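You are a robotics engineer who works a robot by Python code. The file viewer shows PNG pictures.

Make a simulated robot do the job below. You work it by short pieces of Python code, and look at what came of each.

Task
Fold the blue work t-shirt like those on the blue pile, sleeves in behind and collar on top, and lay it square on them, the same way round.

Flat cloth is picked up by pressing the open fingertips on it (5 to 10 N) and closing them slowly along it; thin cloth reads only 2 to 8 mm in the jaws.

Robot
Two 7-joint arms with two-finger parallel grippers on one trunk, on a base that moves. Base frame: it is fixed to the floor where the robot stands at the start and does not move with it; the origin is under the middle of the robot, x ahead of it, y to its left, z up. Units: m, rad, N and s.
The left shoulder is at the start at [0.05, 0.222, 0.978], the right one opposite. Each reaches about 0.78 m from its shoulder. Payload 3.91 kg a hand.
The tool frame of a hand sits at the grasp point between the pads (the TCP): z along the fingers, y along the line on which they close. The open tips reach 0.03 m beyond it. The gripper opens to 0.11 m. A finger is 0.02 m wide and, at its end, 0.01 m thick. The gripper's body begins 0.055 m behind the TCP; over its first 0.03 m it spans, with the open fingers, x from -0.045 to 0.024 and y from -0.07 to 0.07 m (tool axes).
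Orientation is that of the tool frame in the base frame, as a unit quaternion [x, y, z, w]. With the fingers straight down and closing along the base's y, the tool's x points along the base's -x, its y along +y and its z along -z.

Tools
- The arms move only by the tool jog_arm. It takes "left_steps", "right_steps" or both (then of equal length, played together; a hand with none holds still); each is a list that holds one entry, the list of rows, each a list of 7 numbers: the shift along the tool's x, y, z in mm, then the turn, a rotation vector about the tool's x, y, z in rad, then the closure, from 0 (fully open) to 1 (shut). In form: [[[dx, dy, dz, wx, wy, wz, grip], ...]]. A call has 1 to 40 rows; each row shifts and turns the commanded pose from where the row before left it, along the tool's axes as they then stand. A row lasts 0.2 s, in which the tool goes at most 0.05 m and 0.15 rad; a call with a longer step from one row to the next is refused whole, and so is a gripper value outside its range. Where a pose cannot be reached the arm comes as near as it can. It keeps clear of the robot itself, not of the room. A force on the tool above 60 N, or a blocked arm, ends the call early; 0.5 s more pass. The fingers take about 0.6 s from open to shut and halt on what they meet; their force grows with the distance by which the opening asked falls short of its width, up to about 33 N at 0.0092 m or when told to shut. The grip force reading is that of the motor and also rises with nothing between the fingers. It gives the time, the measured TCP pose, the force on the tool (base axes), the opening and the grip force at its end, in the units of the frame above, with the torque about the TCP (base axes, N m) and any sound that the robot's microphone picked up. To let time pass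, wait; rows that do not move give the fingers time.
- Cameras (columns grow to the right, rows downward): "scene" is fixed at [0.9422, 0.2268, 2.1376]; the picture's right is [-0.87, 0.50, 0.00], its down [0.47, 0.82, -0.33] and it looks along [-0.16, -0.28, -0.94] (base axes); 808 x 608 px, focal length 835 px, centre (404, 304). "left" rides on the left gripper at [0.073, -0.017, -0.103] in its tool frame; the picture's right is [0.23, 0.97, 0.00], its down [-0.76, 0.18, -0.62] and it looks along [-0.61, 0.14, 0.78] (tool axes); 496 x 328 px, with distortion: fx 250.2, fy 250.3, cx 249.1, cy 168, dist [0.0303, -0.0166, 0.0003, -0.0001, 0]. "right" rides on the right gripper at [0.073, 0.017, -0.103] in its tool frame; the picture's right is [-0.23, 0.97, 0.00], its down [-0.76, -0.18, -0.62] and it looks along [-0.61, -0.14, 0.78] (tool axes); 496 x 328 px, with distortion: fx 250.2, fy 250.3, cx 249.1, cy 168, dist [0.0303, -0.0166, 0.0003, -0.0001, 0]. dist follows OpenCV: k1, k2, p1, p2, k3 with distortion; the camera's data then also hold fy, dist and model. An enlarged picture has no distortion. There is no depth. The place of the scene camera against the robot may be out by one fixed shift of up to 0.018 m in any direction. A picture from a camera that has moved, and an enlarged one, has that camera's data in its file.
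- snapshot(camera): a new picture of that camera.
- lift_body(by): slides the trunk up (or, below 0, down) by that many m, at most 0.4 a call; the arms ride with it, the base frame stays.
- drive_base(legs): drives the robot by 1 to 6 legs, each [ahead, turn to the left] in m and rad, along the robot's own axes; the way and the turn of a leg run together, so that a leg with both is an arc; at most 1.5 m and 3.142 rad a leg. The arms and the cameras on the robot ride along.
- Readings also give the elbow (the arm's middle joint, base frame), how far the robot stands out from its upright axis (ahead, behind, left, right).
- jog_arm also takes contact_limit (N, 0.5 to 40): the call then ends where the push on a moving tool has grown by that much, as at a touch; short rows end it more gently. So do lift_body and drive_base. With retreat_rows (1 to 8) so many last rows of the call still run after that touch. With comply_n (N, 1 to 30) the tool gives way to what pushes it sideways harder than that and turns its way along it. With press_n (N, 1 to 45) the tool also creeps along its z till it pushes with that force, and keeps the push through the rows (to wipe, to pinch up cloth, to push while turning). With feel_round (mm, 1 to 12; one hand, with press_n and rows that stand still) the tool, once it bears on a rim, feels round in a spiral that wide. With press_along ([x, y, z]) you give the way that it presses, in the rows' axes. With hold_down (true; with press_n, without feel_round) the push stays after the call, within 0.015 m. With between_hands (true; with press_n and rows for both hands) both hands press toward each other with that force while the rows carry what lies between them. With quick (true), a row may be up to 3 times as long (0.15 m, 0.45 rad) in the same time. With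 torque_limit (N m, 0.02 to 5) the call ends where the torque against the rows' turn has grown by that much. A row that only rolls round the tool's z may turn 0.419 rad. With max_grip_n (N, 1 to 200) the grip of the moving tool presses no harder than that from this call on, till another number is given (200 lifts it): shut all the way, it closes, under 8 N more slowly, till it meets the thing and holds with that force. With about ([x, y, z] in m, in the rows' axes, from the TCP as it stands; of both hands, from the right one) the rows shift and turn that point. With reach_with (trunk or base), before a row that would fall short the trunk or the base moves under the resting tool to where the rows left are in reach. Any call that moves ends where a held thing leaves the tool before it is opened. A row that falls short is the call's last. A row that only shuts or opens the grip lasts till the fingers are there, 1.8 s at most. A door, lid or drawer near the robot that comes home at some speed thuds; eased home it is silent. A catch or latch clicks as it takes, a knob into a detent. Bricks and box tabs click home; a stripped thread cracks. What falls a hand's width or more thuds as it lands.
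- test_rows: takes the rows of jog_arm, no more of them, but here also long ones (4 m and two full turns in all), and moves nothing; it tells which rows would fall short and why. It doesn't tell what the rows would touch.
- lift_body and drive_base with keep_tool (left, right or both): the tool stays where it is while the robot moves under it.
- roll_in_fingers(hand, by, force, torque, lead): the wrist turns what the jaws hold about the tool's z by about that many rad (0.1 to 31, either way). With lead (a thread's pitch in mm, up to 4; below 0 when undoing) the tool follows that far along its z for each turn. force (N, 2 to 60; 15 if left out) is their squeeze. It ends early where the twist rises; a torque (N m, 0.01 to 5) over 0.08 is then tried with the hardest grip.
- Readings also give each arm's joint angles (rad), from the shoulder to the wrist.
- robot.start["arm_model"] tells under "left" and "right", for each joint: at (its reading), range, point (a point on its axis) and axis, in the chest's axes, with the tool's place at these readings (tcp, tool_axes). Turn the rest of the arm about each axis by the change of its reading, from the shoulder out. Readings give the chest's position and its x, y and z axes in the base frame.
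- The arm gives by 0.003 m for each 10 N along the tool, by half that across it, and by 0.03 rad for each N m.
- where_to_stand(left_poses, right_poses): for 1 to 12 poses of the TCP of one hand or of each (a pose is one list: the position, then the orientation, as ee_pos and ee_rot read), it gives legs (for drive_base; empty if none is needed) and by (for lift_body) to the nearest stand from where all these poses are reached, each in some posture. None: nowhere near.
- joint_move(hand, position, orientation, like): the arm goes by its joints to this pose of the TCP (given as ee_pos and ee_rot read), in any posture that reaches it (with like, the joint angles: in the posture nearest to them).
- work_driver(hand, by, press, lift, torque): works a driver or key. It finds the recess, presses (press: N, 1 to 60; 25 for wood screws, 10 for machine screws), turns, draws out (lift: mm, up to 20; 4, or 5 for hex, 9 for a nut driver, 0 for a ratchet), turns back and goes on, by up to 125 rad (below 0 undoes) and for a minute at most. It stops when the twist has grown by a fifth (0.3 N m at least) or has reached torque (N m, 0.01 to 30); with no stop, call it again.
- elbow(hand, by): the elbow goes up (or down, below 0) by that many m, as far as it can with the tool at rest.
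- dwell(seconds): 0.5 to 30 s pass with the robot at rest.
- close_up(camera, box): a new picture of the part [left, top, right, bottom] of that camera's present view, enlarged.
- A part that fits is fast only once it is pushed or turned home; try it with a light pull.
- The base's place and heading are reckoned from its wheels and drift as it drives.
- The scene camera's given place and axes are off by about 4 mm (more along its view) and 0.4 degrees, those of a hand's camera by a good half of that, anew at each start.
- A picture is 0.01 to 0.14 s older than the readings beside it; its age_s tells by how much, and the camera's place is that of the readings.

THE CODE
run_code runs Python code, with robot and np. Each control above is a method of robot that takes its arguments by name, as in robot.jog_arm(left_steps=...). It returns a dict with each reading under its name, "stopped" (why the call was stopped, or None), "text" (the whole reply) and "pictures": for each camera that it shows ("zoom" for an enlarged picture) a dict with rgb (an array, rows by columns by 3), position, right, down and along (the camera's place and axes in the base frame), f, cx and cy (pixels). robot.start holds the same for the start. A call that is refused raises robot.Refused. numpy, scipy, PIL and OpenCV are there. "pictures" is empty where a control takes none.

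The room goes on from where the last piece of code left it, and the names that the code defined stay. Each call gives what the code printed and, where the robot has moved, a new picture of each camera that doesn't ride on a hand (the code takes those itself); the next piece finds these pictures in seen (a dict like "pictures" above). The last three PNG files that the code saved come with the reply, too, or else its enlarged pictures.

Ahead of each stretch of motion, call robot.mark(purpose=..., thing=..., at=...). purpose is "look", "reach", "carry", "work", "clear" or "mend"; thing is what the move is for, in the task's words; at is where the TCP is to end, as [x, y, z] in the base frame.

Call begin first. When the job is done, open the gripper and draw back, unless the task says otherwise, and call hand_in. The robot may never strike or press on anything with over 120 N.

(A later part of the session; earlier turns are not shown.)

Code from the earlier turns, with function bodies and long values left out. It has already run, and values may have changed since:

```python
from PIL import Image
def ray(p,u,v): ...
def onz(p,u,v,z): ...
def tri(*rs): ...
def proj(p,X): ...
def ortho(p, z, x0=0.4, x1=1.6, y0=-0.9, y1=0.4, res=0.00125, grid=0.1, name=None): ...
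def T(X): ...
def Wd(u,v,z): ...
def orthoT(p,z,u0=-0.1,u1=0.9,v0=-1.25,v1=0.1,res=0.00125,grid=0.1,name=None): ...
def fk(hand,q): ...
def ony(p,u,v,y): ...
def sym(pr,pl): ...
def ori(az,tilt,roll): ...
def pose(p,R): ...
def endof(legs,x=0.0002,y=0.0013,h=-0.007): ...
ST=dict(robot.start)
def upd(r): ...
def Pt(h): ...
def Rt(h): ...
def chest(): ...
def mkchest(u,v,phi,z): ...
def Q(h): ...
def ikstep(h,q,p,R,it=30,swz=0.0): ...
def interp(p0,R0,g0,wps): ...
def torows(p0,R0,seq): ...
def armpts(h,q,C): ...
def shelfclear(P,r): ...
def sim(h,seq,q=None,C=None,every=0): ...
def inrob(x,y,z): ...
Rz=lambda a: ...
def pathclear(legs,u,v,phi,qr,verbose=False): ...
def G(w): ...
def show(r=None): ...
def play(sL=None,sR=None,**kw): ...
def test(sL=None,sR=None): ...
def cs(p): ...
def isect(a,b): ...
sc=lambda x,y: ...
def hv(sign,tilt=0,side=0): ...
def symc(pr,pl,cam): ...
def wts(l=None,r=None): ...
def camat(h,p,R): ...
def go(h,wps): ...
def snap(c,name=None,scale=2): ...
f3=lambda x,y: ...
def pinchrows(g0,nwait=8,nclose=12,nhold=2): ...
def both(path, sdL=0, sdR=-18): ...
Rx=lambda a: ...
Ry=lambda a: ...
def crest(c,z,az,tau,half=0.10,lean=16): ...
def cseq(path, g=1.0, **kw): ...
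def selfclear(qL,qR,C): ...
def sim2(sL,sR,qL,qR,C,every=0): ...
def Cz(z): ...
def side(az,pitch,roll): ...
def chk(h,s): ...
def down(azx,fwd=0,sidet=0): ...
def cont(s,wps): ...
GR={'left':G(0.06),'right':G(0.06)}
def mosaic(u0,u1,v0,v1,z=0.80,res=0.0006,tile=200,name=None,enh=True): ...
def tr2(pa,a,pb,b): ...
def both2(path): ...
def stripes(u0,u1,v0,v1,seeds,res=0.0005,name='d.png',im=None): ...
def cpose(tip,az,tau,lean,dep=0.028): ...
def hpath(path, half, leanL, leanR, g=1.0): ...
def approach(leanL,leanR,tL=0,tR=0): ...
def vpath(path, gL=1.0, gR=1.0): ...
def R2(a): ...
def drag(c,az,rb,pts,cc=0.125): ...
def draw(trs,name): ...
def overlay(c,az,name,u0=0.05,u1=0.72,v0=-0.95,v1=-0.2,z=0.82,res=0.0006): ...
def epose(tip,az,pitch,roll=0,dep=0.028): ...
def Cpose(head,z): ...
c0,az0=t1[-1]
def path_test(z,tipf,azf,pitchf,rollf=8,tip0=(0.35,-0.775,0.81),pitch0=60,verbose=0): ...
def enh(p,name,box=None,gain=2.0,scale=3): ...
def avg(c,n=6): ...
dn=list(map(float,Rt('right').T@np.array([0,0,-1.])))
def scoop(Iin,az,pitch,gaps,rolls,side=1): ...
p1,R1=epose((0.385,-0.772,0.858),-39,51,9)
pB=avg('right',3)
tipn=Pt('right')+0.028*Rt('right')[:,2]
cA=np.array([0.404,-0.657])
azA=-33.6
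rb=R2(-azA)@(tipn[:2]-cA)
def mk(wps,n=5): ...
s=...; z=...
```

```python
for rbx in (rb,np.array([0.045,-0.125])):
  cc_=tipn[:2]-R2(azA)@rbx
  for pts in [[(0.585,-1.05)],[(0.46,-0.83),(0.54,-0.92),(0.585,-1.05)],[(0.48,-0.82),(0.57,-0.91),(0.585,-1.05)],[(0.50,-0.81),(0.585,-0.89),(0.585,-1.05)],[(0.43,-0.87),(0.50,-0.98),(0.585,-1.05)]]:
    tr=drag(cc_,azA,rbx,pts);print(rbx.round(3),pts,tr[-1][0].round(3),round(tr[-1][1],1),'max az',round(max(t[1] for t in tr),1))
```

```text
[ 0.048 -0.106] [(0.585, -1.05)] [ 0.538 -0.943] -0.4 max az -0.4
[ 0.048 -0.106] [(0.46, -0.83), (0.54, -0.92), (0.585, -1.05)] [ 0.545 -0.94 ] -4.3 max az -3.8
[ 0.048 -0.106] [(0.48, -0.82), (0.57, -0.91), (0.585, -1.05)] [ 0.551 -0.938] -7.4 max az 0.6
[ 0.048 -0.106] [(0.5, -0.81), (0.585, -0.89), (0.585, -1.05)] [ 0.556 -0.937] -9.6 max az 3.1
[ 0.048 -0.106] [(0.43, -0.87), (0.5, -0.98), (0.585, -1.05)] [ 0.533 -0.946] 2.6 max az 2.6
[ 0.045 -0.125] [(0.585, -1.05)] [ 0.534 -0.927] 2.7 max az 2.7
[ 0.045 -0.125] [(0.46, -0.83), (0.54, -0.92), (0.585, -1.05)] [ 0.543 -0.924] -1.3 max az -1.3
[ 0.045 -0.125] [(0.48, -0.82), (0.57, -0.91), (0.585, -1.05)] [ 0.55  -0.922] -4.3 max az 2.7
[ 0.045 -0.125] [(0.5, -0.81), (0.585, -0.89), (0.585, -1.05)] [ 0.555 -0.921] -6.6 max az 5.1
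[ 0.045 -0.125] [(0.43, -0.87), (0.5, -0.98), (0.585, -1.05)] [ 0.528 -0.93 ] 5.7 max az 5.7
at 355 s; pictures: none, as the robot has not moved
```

```python
s=mk([((0.415,-0.808,0.868),-38,50,8),((0.455,-0.862,0.872),-37,48,8)],n=4)
print(chk('right',s),sim('right',s)[1])
r=play(sR=s)
tr=drag(cA,azA,rb,[(0.415,-0.808),(0.455,-0.862)]);print(tr[-1])
pB=avg('right',3);enh(pB,'e.png',scale=2)
overlay(*tr[-1],'ov.png',u0=0.15,u1=0.75,v0=-1.1,v1=-0.45,z=0.825,res=0.0007)
```

```text
(np.float64(16.7), np.float64(0.009), 8) [0.    0.    0.058 0.135]
stopped: None
left [0.26   0.0052 0.9237] z [ 0.26  0.03 -0.97] x [ 0.58 -0.81  0.13] w 0.0389 gf 0.0 F [-0.1  2.5 -0.1] elb [-0.045  0.127  1.068] q [ 2.19  1.19 -1.95  1.91 -1.45  1.48 -0.41]
right [ 0.4382 -0.853   0.8918] z [ 0.6  -0.32 -0.74] x [ 0.54 -0.52  0.66] w 0.0056 gf 30.0 F [-1.9  0.3 -0.1] elb [ 0.051 -0.88   1.007] q [ 1.84  1.5  -1.76  1.72 -2.13  1.19  1.18]
chest [-0.122 -0.384  1.   ] 9.3 out [0.51, 0.29, 0.56, 0.58] t 357.4
(array([ 0.44107816, -0.74632322]), np.float64(-17.340043943166428))
at 358 s; pictures: scene, e.png, ov.png
```

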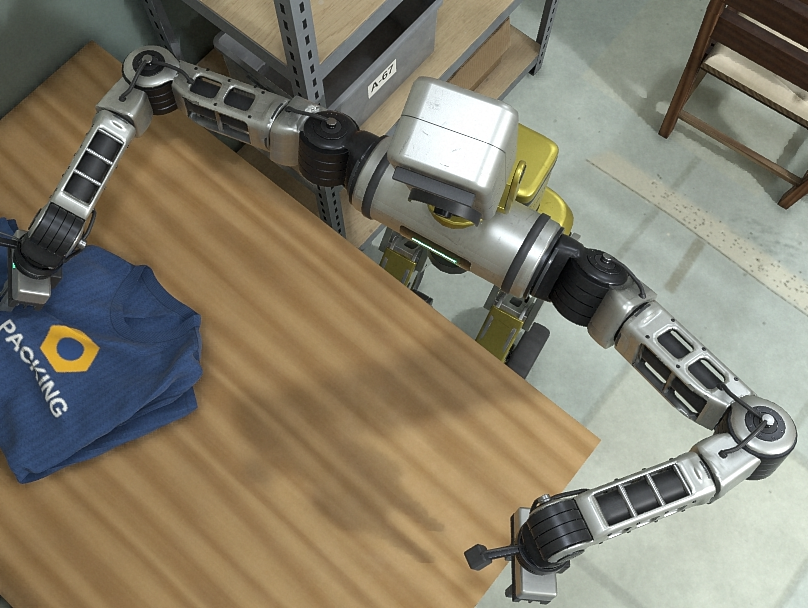

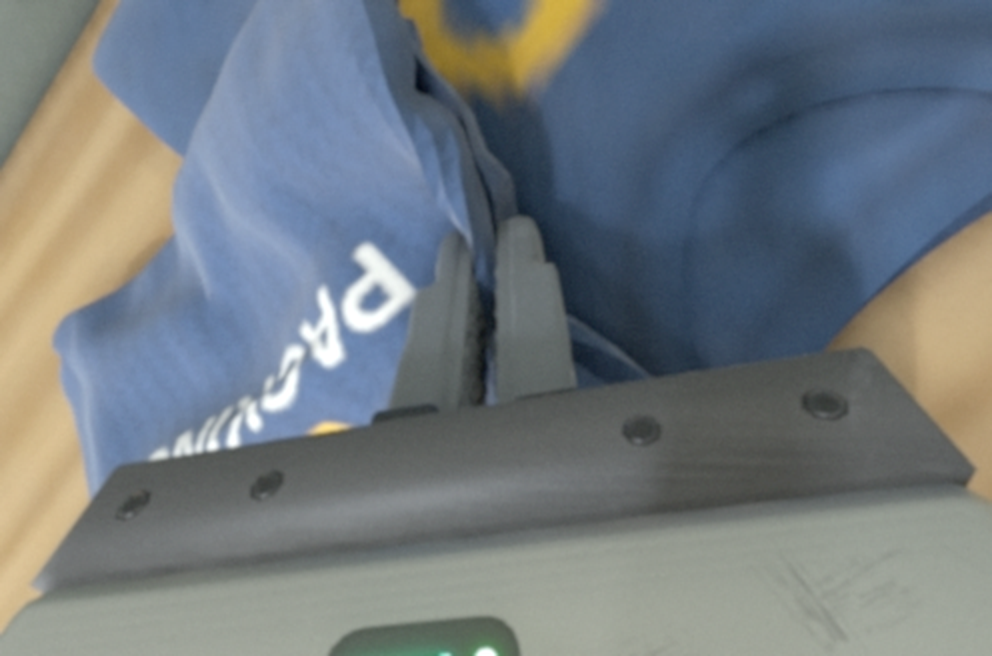

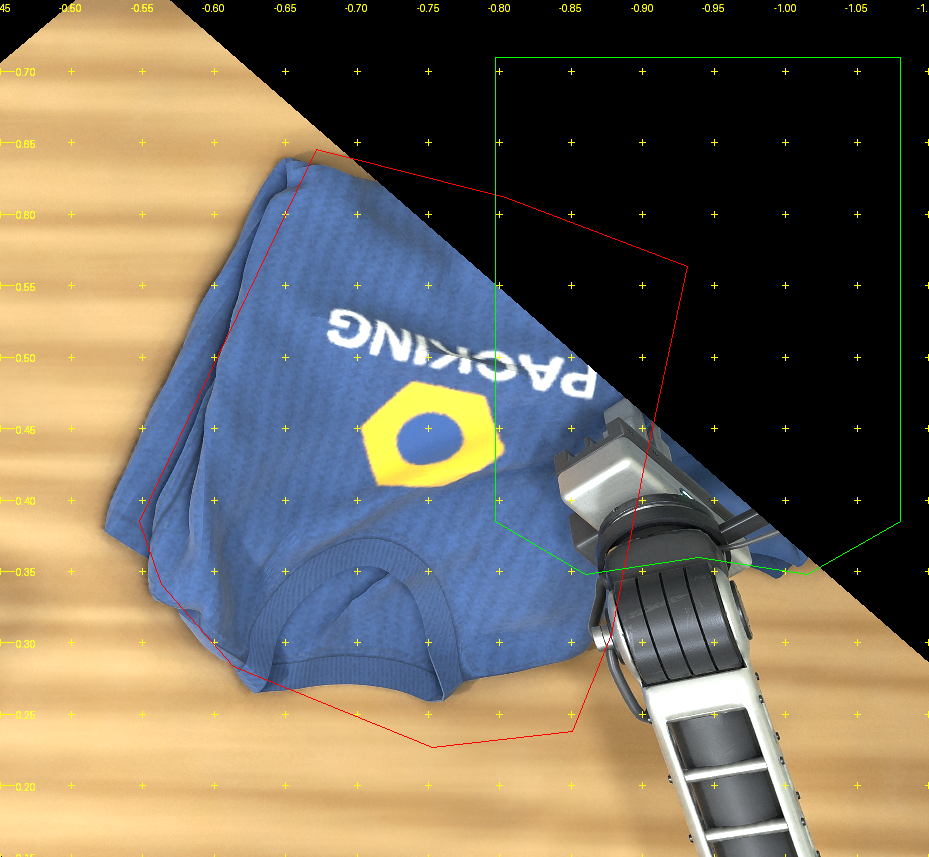

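```python
z=robot.close_up(camera='scene',box=[0,240,330,488])['pictures']['zoom'];enh(z,'z1.png',scale=1)
mosaic(0.22,0.68,-0.9,-0.48,z=0.825,res=0.0005,tile=140,name='m.png')
orthoT(pB,0.83,0.3,0.78,-1.1,-0.55,res=0.0006,grid=0.05,name='o1.png')
```

```text
at 358 s; pictures: z1.png, m.png, o1.png
```

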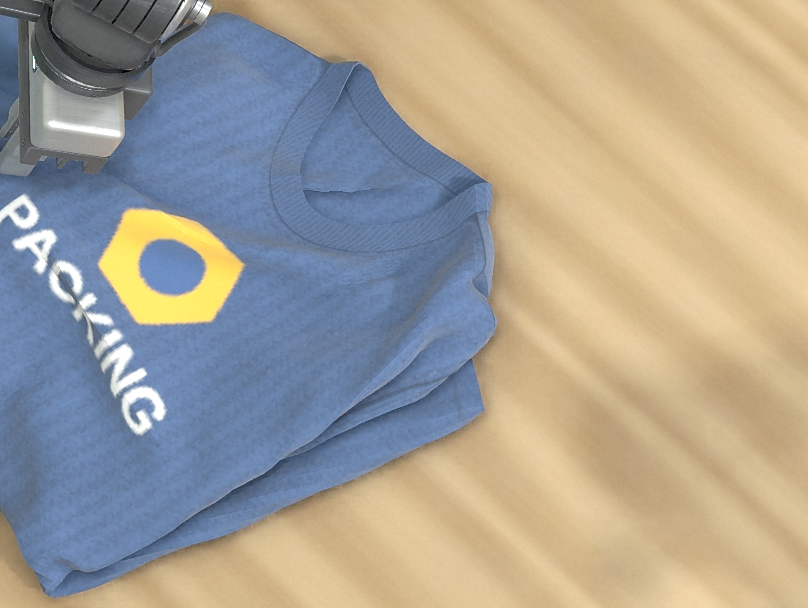

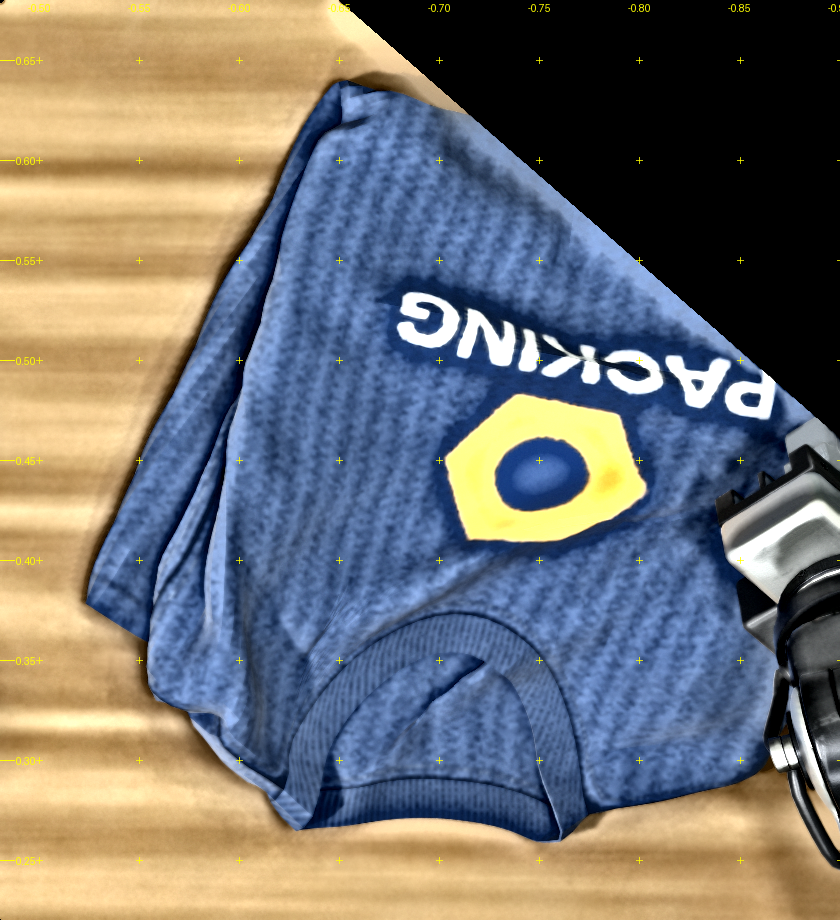

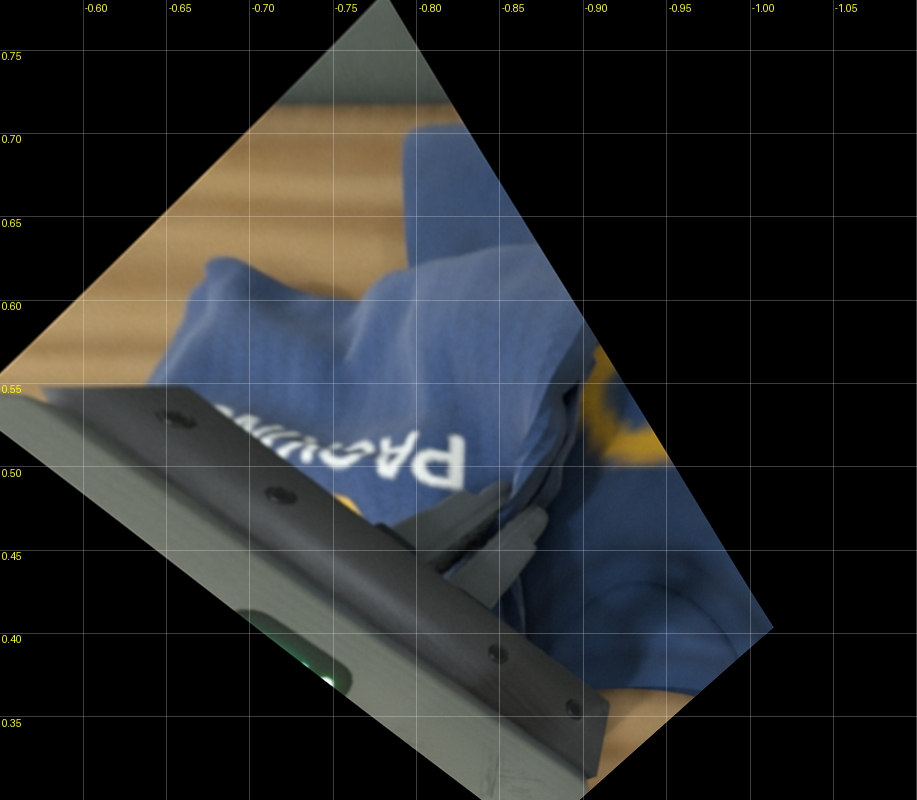

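```python
s=mk([((0.488,-0.91,0.872),-36,46,8),((0.522,-0.96,0.872),-35,42,8)],n=4)
print(chk('right',s),sim('right',s)[1])
r=play(sR=s)
tr=drag(*tr[-1],rb,[(0.488,-0.91),(0.522,-0.96)]);print(tr[-1])
pB=avg('right',3);enh(pB,'e.png',scale=2)
overlay(*tr[-1],'ov.png',u0=0.2,u1=0.75,v0=-1.1,v1=-0.55,z=0.83,res=0.0006)
orthoT(pB,0.83,0.3,0.78,-1.15,-0.6,res=0.0006,grid=0.05,name='o1.png')
```

```text
(np.float64(14.8), np.float64(0.017), 8) [0.    0.    0.064 0.135]
stopped: None
left [0.26   0.0051 0.9237] z [ 0.26  0.03 -0.97] x [ 0.58 -0.81  0.13] w 0.0389 gf 0.0 F [ 0.3  2.6 -0.2] elb [-0.045  0.127  1.069] q [ 2.19  1.19 -1.95  1.91 -1.45  1.48 -0.41]
right [ 0.5034 -0.9506  0.8912] z [ 0.66 -0.35 -0.67] x [ 0.49 -0.47  0.73] w 0.0056 gf 30.5 F [-0.5  0.9  1.7] elb [ 0.089 -0.865  1.015] q [ 1.81  1.36 -1.82  1.2  -2.    0.85  0.86]
chest [-0.122 -0.384  1.001] 9.3 out [0.56, 0.29, 0.56, 0.69] t 360.1
(array([ 0.48776265, -0.84863242]), np.float64(-7.113837375872267))
at 362 s; pictures: scene, e.png, ov.png, o1.png
```

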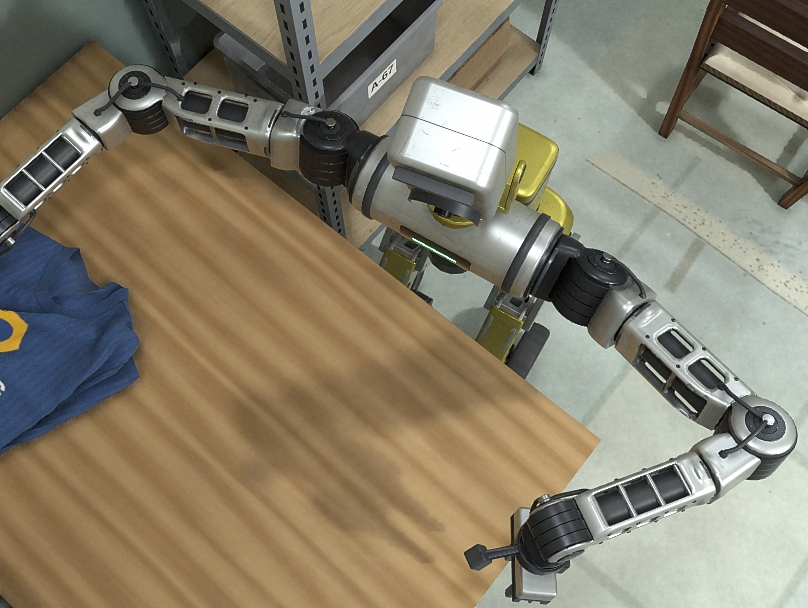

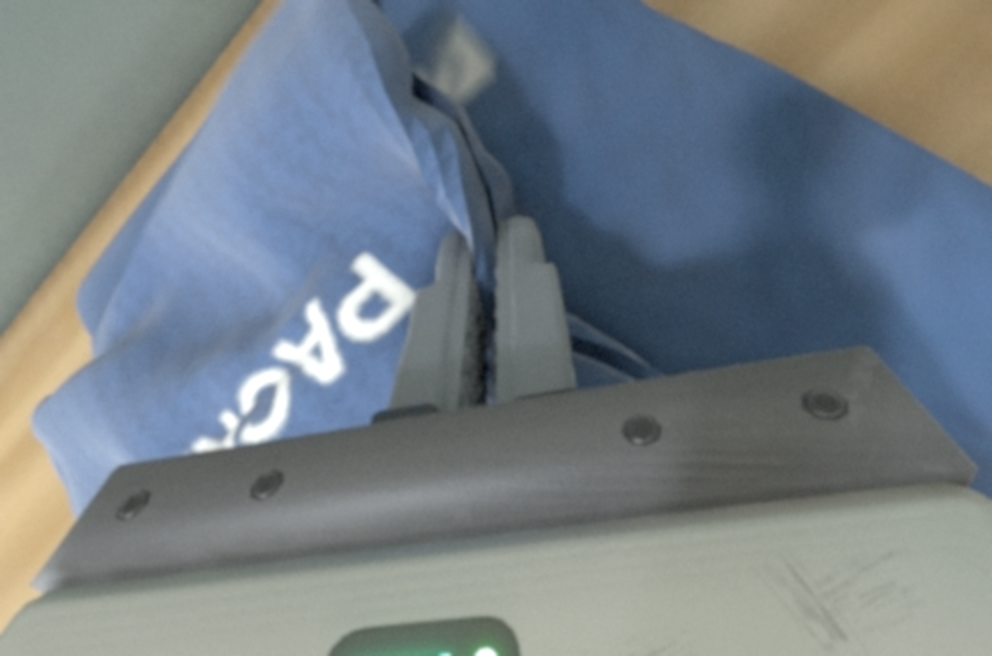

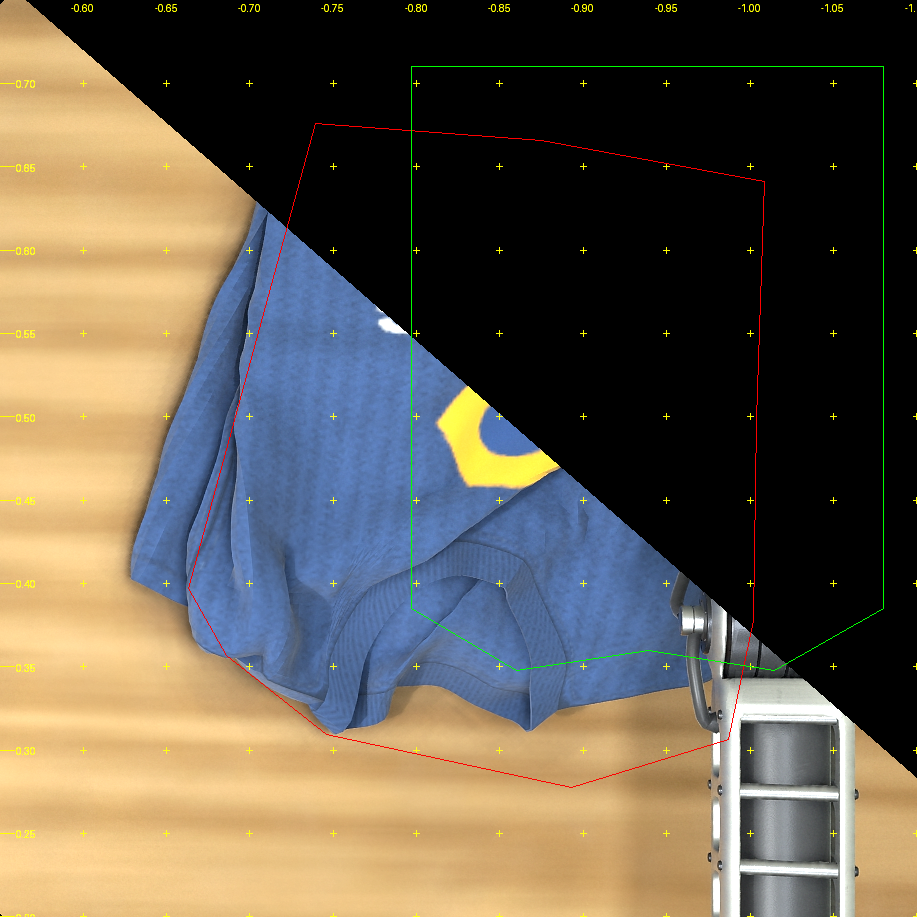

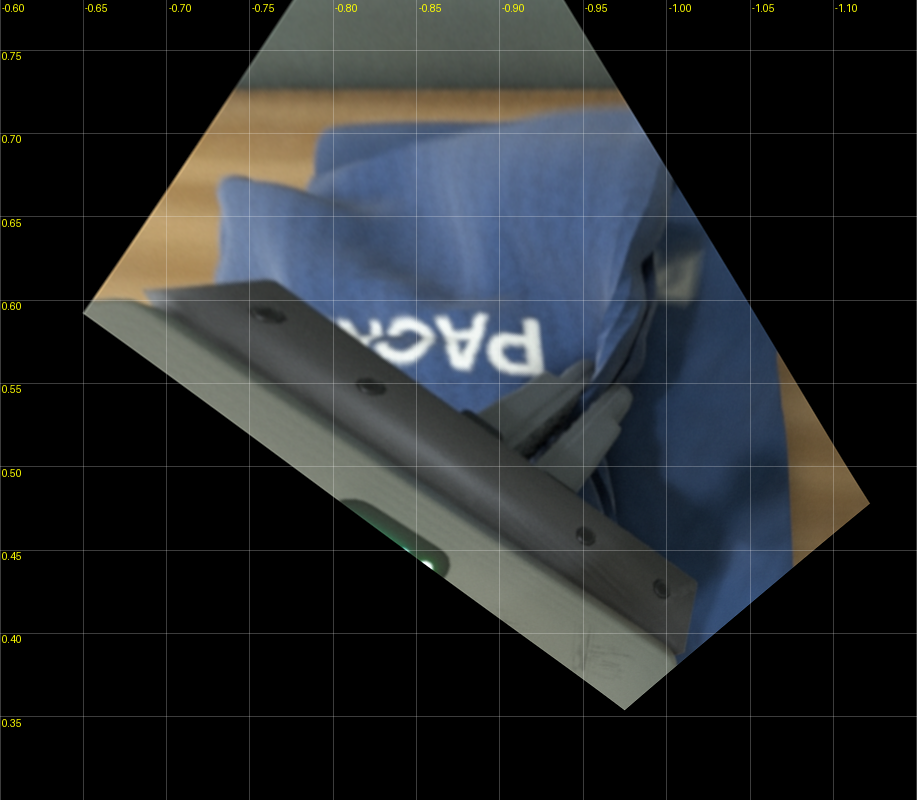

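```python
show()
s=mk([((0.562,-1.035,0.870),-35,33,8)],n=6)
w=sim('right',s,every=3)[1];print(chk('right',s),w)
assert w[0]<0.002 and w[2]>0.03
robot.mark(purpose='carry',thing='blue work t-shirt',at=list(map(float,Wd(0.552,-1.055,0.878))))
r=play(sR=s)
trB=drag(*tr[-1],rb,[(0.562,-1.035)]);print(trB[-1])
pC=avg('right',3);enh(pC,'e.png',scale=2)
overlay(*trB[-1],'ov.png',u0=0.25,u1=0.72,v0=-1.1,v1=-0.6,z=0.83,res=0.0006)
orthoT(pC,0.83,0.3,0.78,-1.2,-0.65,res=0.0006,grid=0.05,name='o1.png')
```

```text
left [0.26   0.0051 0.9237] z [ 0.26  0.03 -0.97] x [ 0.58 -0.81  0.13] w 0.0389 gf 0.0 F [ 0.3  2.6 -0.2] elb [-0.045  0.127  1.069] q [ 2.19  1.19 -1.95  1.91 -1.45  1.48 -0.41]
right [ 0.5034 -0.9506  0.8912] z [ 0.66 -0.35 -0.67] x [ 0.49 -0.47  0.73] w 0.0056 gf 30.5 F [-0.5  0.9  1.7] elb [ 0.089 -0.865  1.015] q [ 1.81  1.36 -1.82  1.2  -2.    0.85  0.86]
chest [-0.122 -0.384  1.001] 9.3 out [0.56, 0.29, 0.56, 0.69] t 360.1
   2 [ 0.522 -0.987  0.888] q [ 1.75  1.29 -1.83  1.01 -1.96  0.7   0.78] elb [ 0.11 -0.86  1.01] err 0.000 0.00
   5 [ 0.542 -1.023  0.885] q [ 1.66  1.19 -1.81  0.73 -1.8   0.53  0.61] elb [ 0.13 -0.84  1.01] err 0.000 0.00
(np.float64(13.7), np.float64(0.027), 6) [0.    0.    0.078 0.136]
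stopped: None
left [0.26   0.0051 0.9238] z [ 0.26  0.03 -0.97] x [ 0.58 -0.81  0.13] w 0.0389 gf 0.0 F [0.7 2.8 0. ] elb [-0.045  0.127  1.069] q [ 2.19  1.19 -1.95  1.91 -1.45  1.48 -0.41]
right [ 0.5416 -1.023   0.8853] z [ 0.73 -0.42 -0.54] x [ 0.38 -0.41  0.83] w 0.0056 gf 31.0 F [-1.   1.7  3.6] elb [ 0.134 -0.84   1.006] q [ 1.65  1.19 -1.78  0.74 -1.81  0.53  0.6 ]
chest [-0.122 -0.384  1.001] 9.3 out [0.58, 0.29, 0.56, 0.77] t 363.4
(array([ 0.52165893, -0.92569523]), np.float64(-3.9450851965366214))
at 364 s; pictures: scene, e.png, ov.png, o1.png
```

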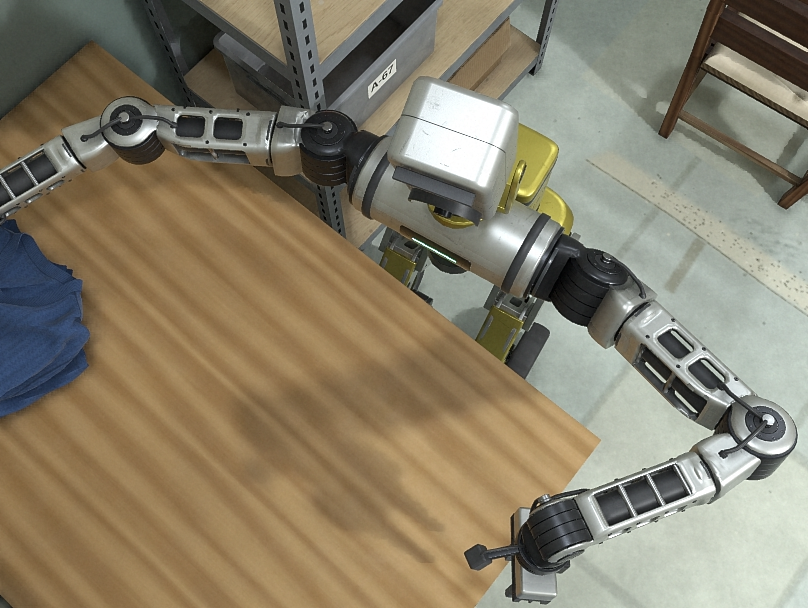

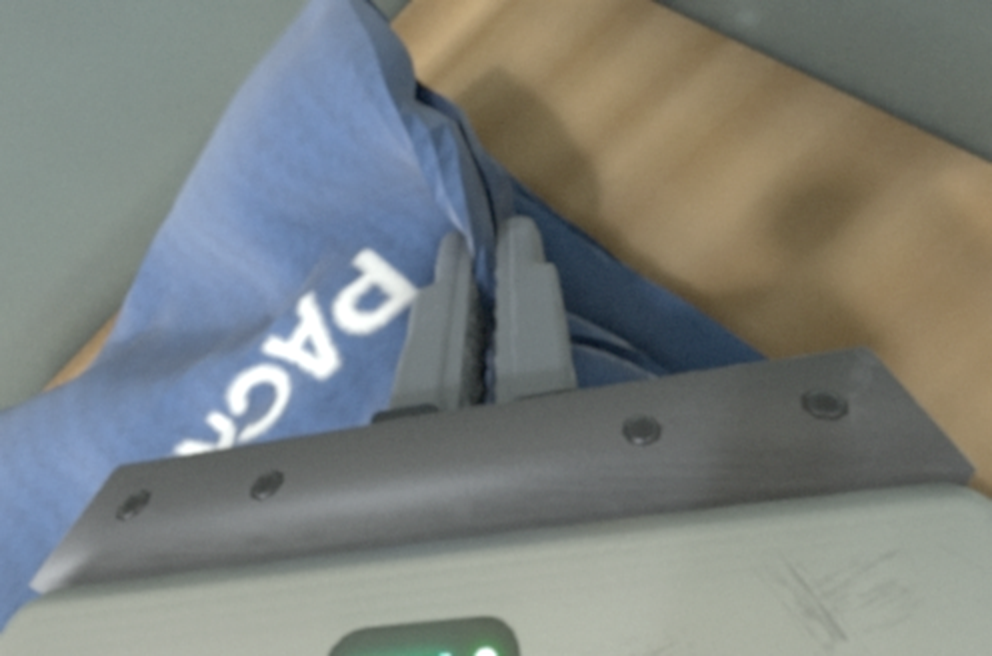

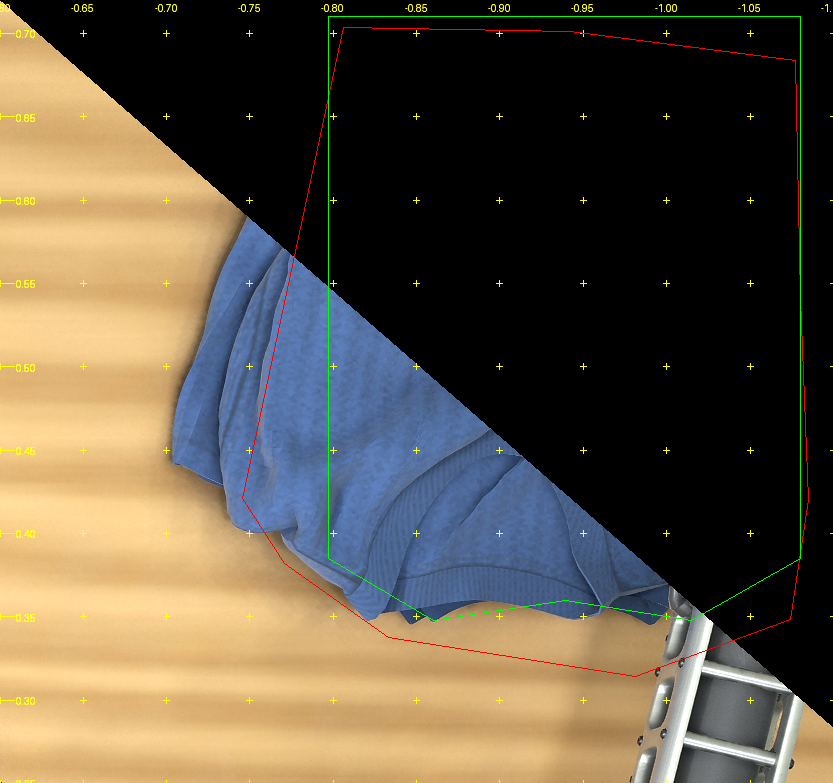

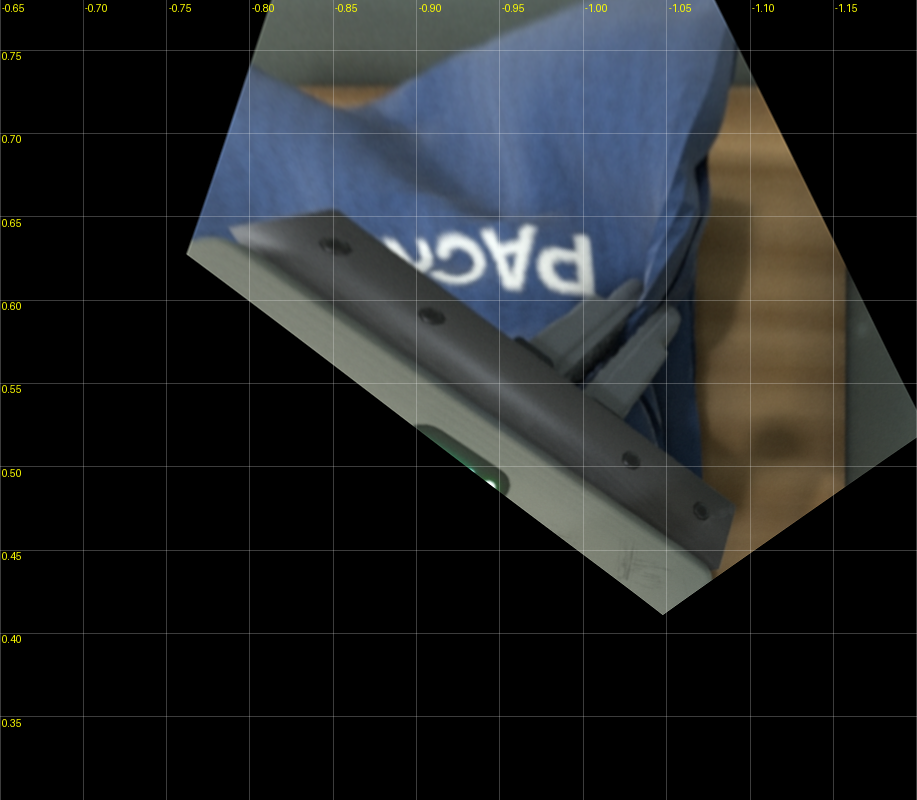

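```python
s=go('right',[(*epose((0.562,-1.040,0.866),-35,33,6),1,1),
              (*epose((0.553,-1.060,0.868),-35,33,6),G(0.04),4),
              (*epose((0.545,-1.078,0.885),-34,33,6),G(0.05),3),
              (*epose((0.515,-1.07,0.93),-28,40,4),G(0.055),4),
              (*epose((0.485,-1.04,0.975),-18,48,0),G(0.055),4)])
w=sim('right',s,every=4)[1];print(chk('right',s),w)
assert w[0]<0.002 and w[2]>0.03
robot.mark(purpose='clear',thing='blue work t-shirt',at=list(map(float,Wd(*s[-1][0]))))
r=play(sR=s);GR['right']=G(0.055)
pC=avg('right',3);enh(pC,'e.png',scale=2)
overlay(None,0,'ov.png',u0=0.25,u1=0.72,v0=-1.1,v1=-0.6,z=0.84,res=0.0006)
orthoT(pC,0.85,0.3,0.78,-1.2,-0.65,res=0.0006,grid=0.05,name='o1.png')
```

```text
3 [ 0.535 -1.043  0.883] q [ 1.62  1.17 -1.76  0.64 -1.73  0.52  0.47] elb [ 0.14 -0.84  1.  ] err 0.000 0.00
   7 [ 0.525 -1.066  0.9  ] q [ 1.63  1.16 -1.69  0.52 -1.57  0.56  0.21] elb [ 0.14 -0.84  1.01] err 0.000 0.00
   11 [ 0.495 -1.061  0.948] q [ 1.82  1.22 -1.66  0.57 -1.58  0.85 -0.  ] elb [ 0.12 -0.85  1.03] err 0.000 0.00
   15 [ 0.467 -1.034  0.996] q [ 2.02  1.23 -1.65  0.62 -1.65  1.17 -0.18] elb [ 0.11 -0.85  1.05] err 0.000 0.00
(np.float64(15.4), np.float64(0.059), 16) [0.    0.    0.082 0.134]
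stopped: None
left [0.2601 0.0051 0.9237] z [ 0.26  0.03 -0.97] x [ 0.58 -0.81  0.13] w 0.0389 gf 0.0 F [ 0.4  2.3 -0.6] elb [-0.045  0.127  1.069] q [ 2.19  1.19 -1.95  1.91 -1.45  1.48 -0.41]
right [ 0.4668 -1.0343  0.9954] z [ 0.64 -0.21 -0.74] x [ 0.71 -0.23  0.67] w 0.0558 gf 0.1 F [0.5 0.  1.9] elb [ 0.112 -0.849  1.049] q [ 2.    1.24 -1.62  0.63 -1.67  1.17 -0.18]
chest [-0.122 -0.384  1.001] 9.3 out [0.52, 0.29, 0.56, 0.78] t 367.9
at 368 s; pictures: scene, e.png, ov.png, o1.png
```

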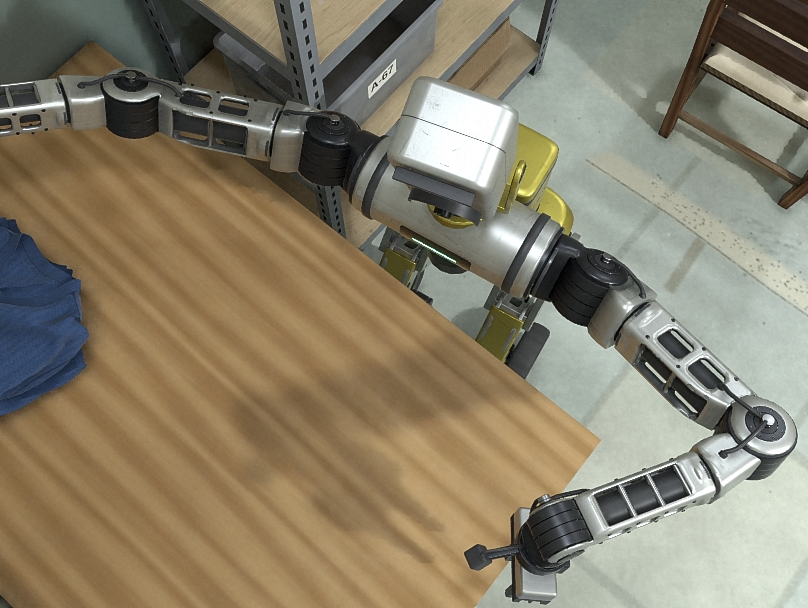

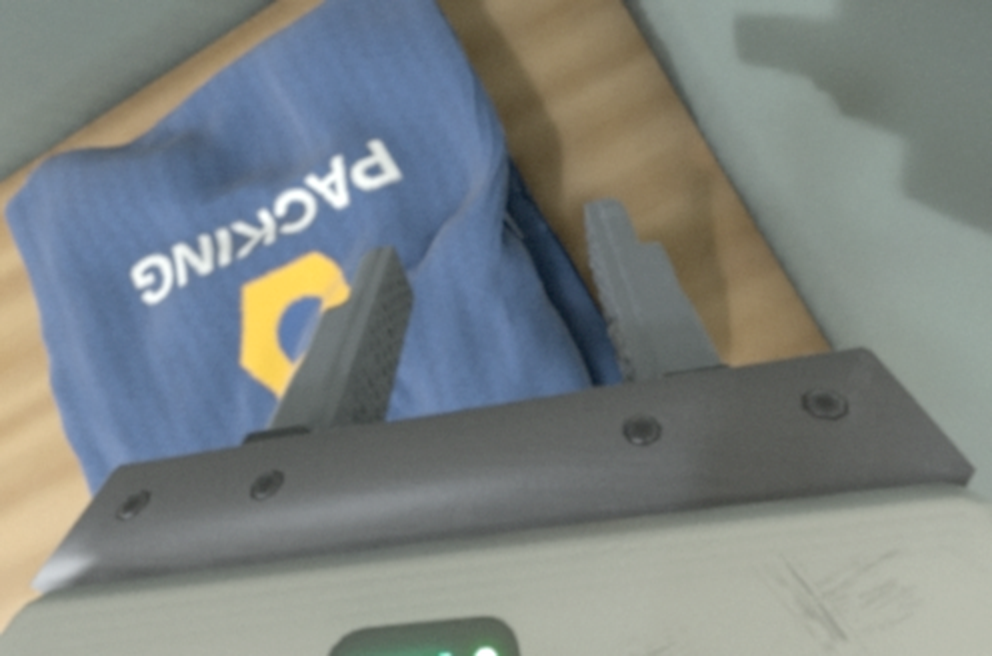

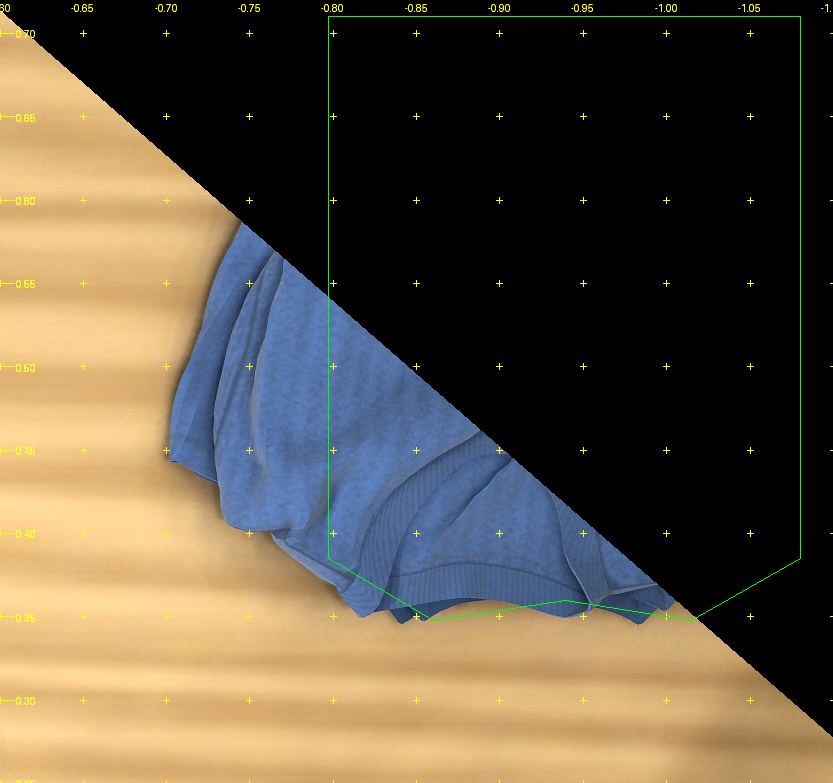

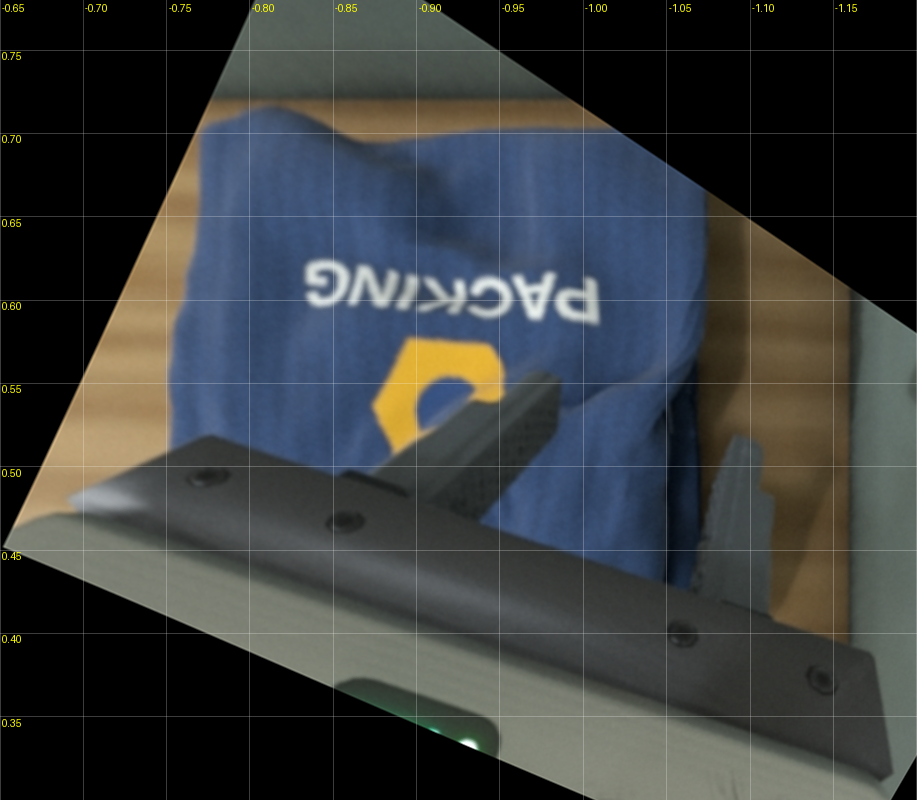

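```python
z=cs(robot.close_up(camera='scene',box=[0,280,135,382])['pictures']['zoom']);enh(z,'z1.png',scale=1)
z2=cs(robot.close_up(camera='scene',box=[0,330,135,432])['pictures']['zoom']);enh(z2,'z2.png',scale=1)
mosaic(0.30,0.62,-1.02,-0.66,z=0.83,res=0.0004,tile=135,name='m.png')
```

```text
at 368 s; pictures: z1.png, z2.png, m.png
```

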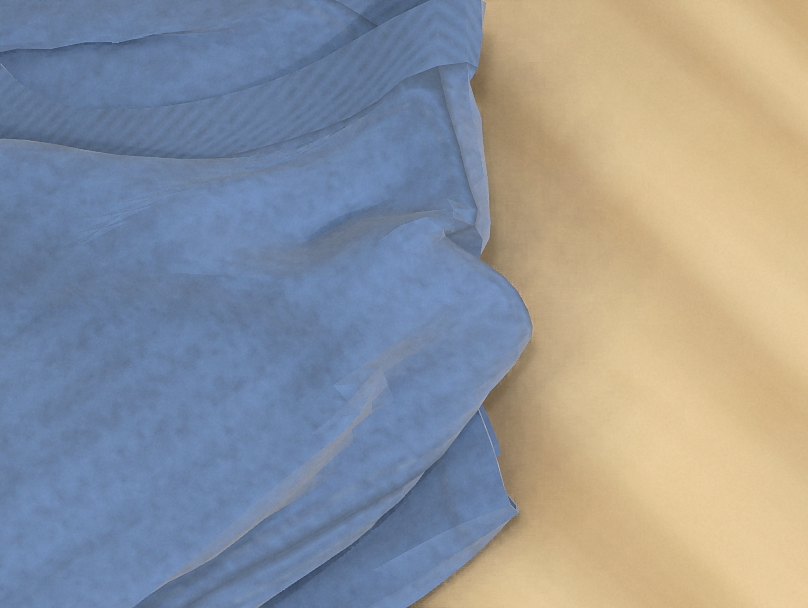

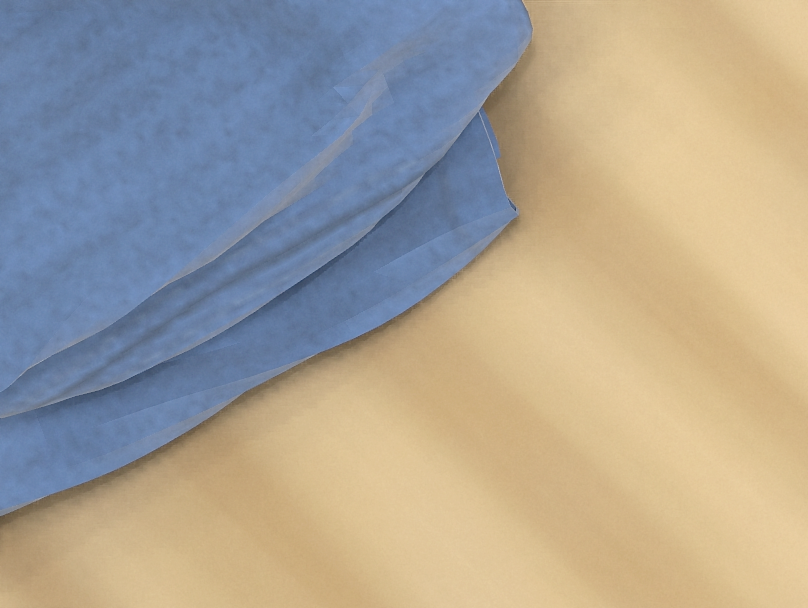

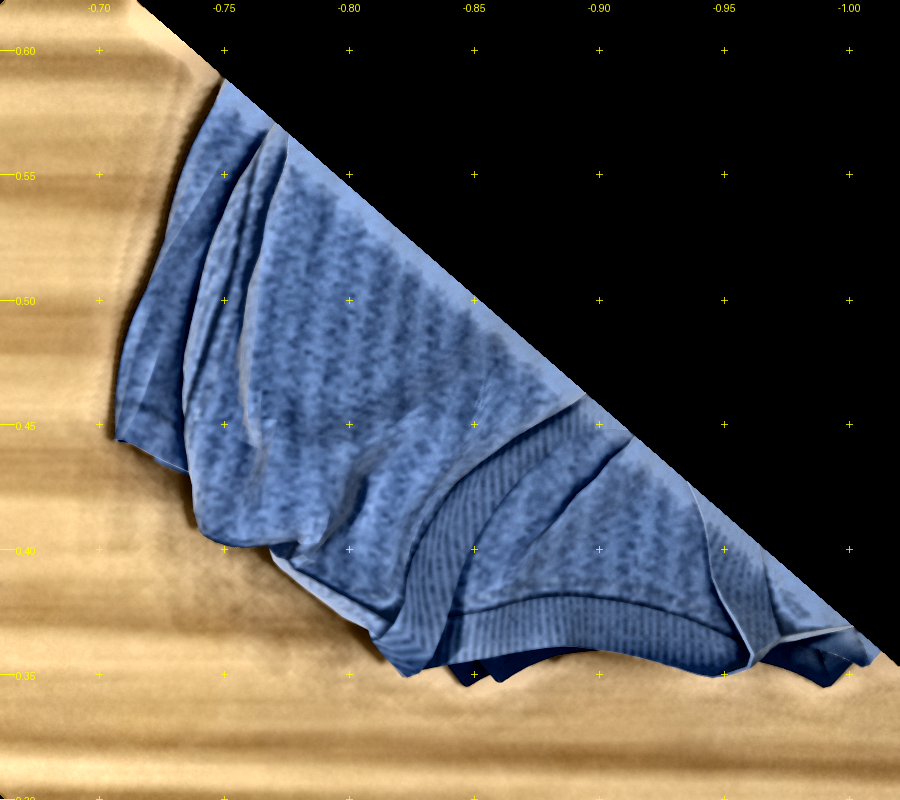

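```python
def zavg(c,box,n=4):
    ps=[robot.close_up(camera=c,box=box)['pictures']['zoom'] for _ in range(n)];p=dict(ps[0]);p['rgb']=np.mean([q['rgb'].astype(np.float32) for q in ps],0).round().astype(np.uint8);return p
zz=zavg('right',[190,50,370,200]);print(zz['rgb'].shape);enh(zz,'z1.png',scale=2)
orthoT(zz,0.845,0.40,0.65,-1.12,-0.95,res=0.0003,grid=0.01,name='o1.png')
I=Image.open('o1.png');Image.fromarray((255*(np.array(I)/255)**0.6).astype(np.uint8)).save('o1.png')
print(T(np.array(zz['position'])))
```

```text
(324, 496, 3)
[ 0.44738299 -1.04564     1.121     ]
at 368 s; pictures: z1.png, o1.png
```

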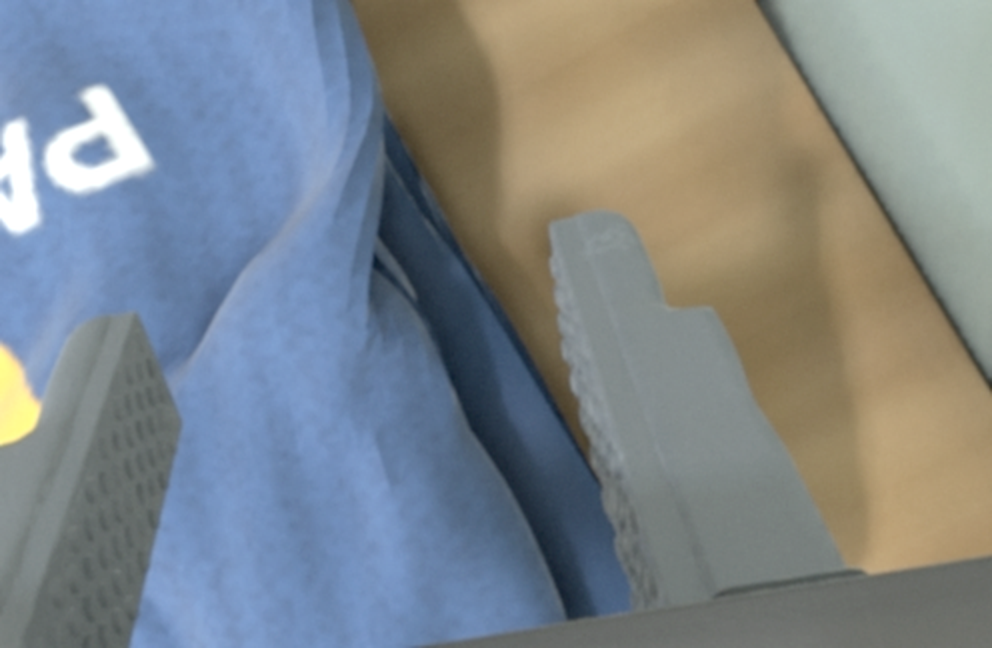

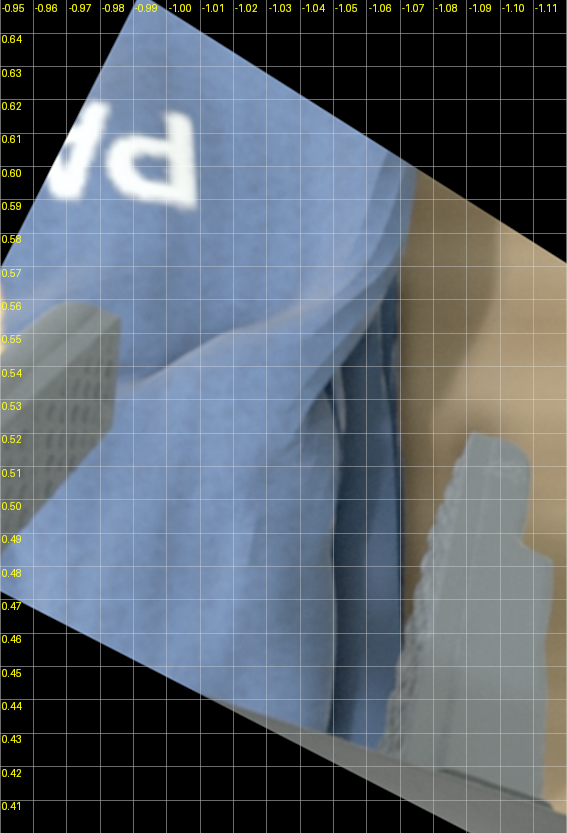

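```python
AZP,PP=-15,60
s=go('right',[(*epose((0.468,-1.066,0.895),AZP,PP,9),G(0.055),7)])
w=sim('right',s,every=7)[1];print(chk('right',s),w)
s2=cont(s,[(*epose((0.478,-1.0375,0.85),AZP,PP,9),None,4),(*epose((0.485,-1.015,0.85),AZP,PP,16),1,4),(*epose((0.50,-1.085,0.868),-18,54,8),1,6)])
print(sim('right',s+s2,every=4)[1])
assert w[0]<0.002 and w[2]>0.03
robot.mark(purpose='reach',thing='blue work t-shirt',at=list(map(float,Wd(0.465,-1.035,0.872))))
r=play(sR=s)
zz=zavg('right',[140,30,400,210]);enh(zz,'z1.png',scale=2)
orthoT(zz,0.845,0.40,0.62,-1.12,-0.95,res=0.0003,grid=0.01,name='o1.png')
I=Image.open('o1.png');Image.fromarray((255*(np.array(I)/255)**0.6).astype(np.uint8)).save('o1.png')
print(T(np.array(zz['position'])))
```

```text
6 [ 0.453 -1.066  0.919] q [ 1.81  1.14 -1.54  0.23 -1.42  1.28 -0.47] elb [ 0.14 -0.83  1.04] err 0.023 0.05
(np.float64(12.0), np.float64(0.039), 7) [0.023 0.047 0.083 0.136]
   3 [ 0.459 -1.052  0.952] q [ 1.9   1.05 -1.55  0.14 -1.49  1.25 -0.49] elb [ 0.16 -0.82  1.05] err 0.006 0.01
   7 [ 0.456 -1.059  0.908] q [ 1.77  1.13 -1.53  0.23 -1.4   1.27 -0.47] elb [ 0.15 -0.83  1.03] err 0.019 0.04
   11 [ 0.465 -1.033  0.874] q [ 1.66  1.11 -1.5   0.23 -1.32  1.23 -0.45] elb [ 0.15 -0.82  1.02] err 0.009 0.02
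   15 [ 0.472 -1.029  0.876] q [ 1.65  1.11 -1.47  0.23 -1.27  1.23 -0.44] elb [ 0.15 -0.82  1.01] err 0.012 0.02
   19 [ 0.481 -1.072  0.888] q [ 1.67  1.13 -1.51  0.23 -1.31  1.11 -0.45] elb [ 0.15 -0.83  1.02] err 0.026 0.05
   20 [ 0.483 -1.083  0.89 ] q [ 1.68  1.13 -1.52  0.23 -1.32  1.08 -0.45] elb [ 0.15 -0.83  1.02] err 0.030 0.06
[0.03  0.056 0.083 0.136]
Traceback (most recent call last):
  File "code160", line 6, in <module>
    assert w[0]<0.002 and w[2]>0.03
           ^^^^^^^^^^^^^^^^^^^^^^^^
AssertionError
at 368 s; pictures: none, as the robot has not moved
```

```python
for AZP,PP,af,pf in [(-15,48,-22,40),(-20,50,-25,42),(-22,48,-26,40),(-25,50,-30,42),(-20,45,-25,38)]:
    s=go('right',[(*epose((0.468,-1.066,0.895),AZP,PP,9),G(0.055),7)])
    s2=cont(s,[(*epose((0.478,-1.0375,0.85),AZP,PP,9),None,4),(*epose((0.485,-1.015,0.85),AZP,PP,16),1,4)])
    s3=cont(s2,[(*epose((0.505,-1.085,0.868),af,pf,8),1,6),(*epose((0.50,-1.11,0.88),af,pf,6),1,3)])
    qs,w=sim('right',s+s2);qs3,w3=sim('right',s+s2+s3)
    print(AZP,PP,w,min(q[3] for q in qs).round(2),w3,min(q[3] for q in qs3).round(2))
```

```text
-15 48 [0.    0.    0.076 0.133] 0.37 [0.01  0.017 0.076 0.133] 0.14
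-20 50 [0.    0.    0.076 0.136] 0.45 [0.01  0.017 0.076 0.136] 0.14
-22 48 [0.    0.    0.071 0.136] 0.61 [0.005 0.008 0.071 0.136] 0.14
-25 50 [0.    0.    0.073 0.136] 0.59 [0.005 0.008 0.073 0.136] 0.14
-20 45 [0.    0.    0.068 0.134] 0.65 [0.002 0.003 0.068 0.134] 0.14
at 368 s; pictures: none, as the robot has not moved
```

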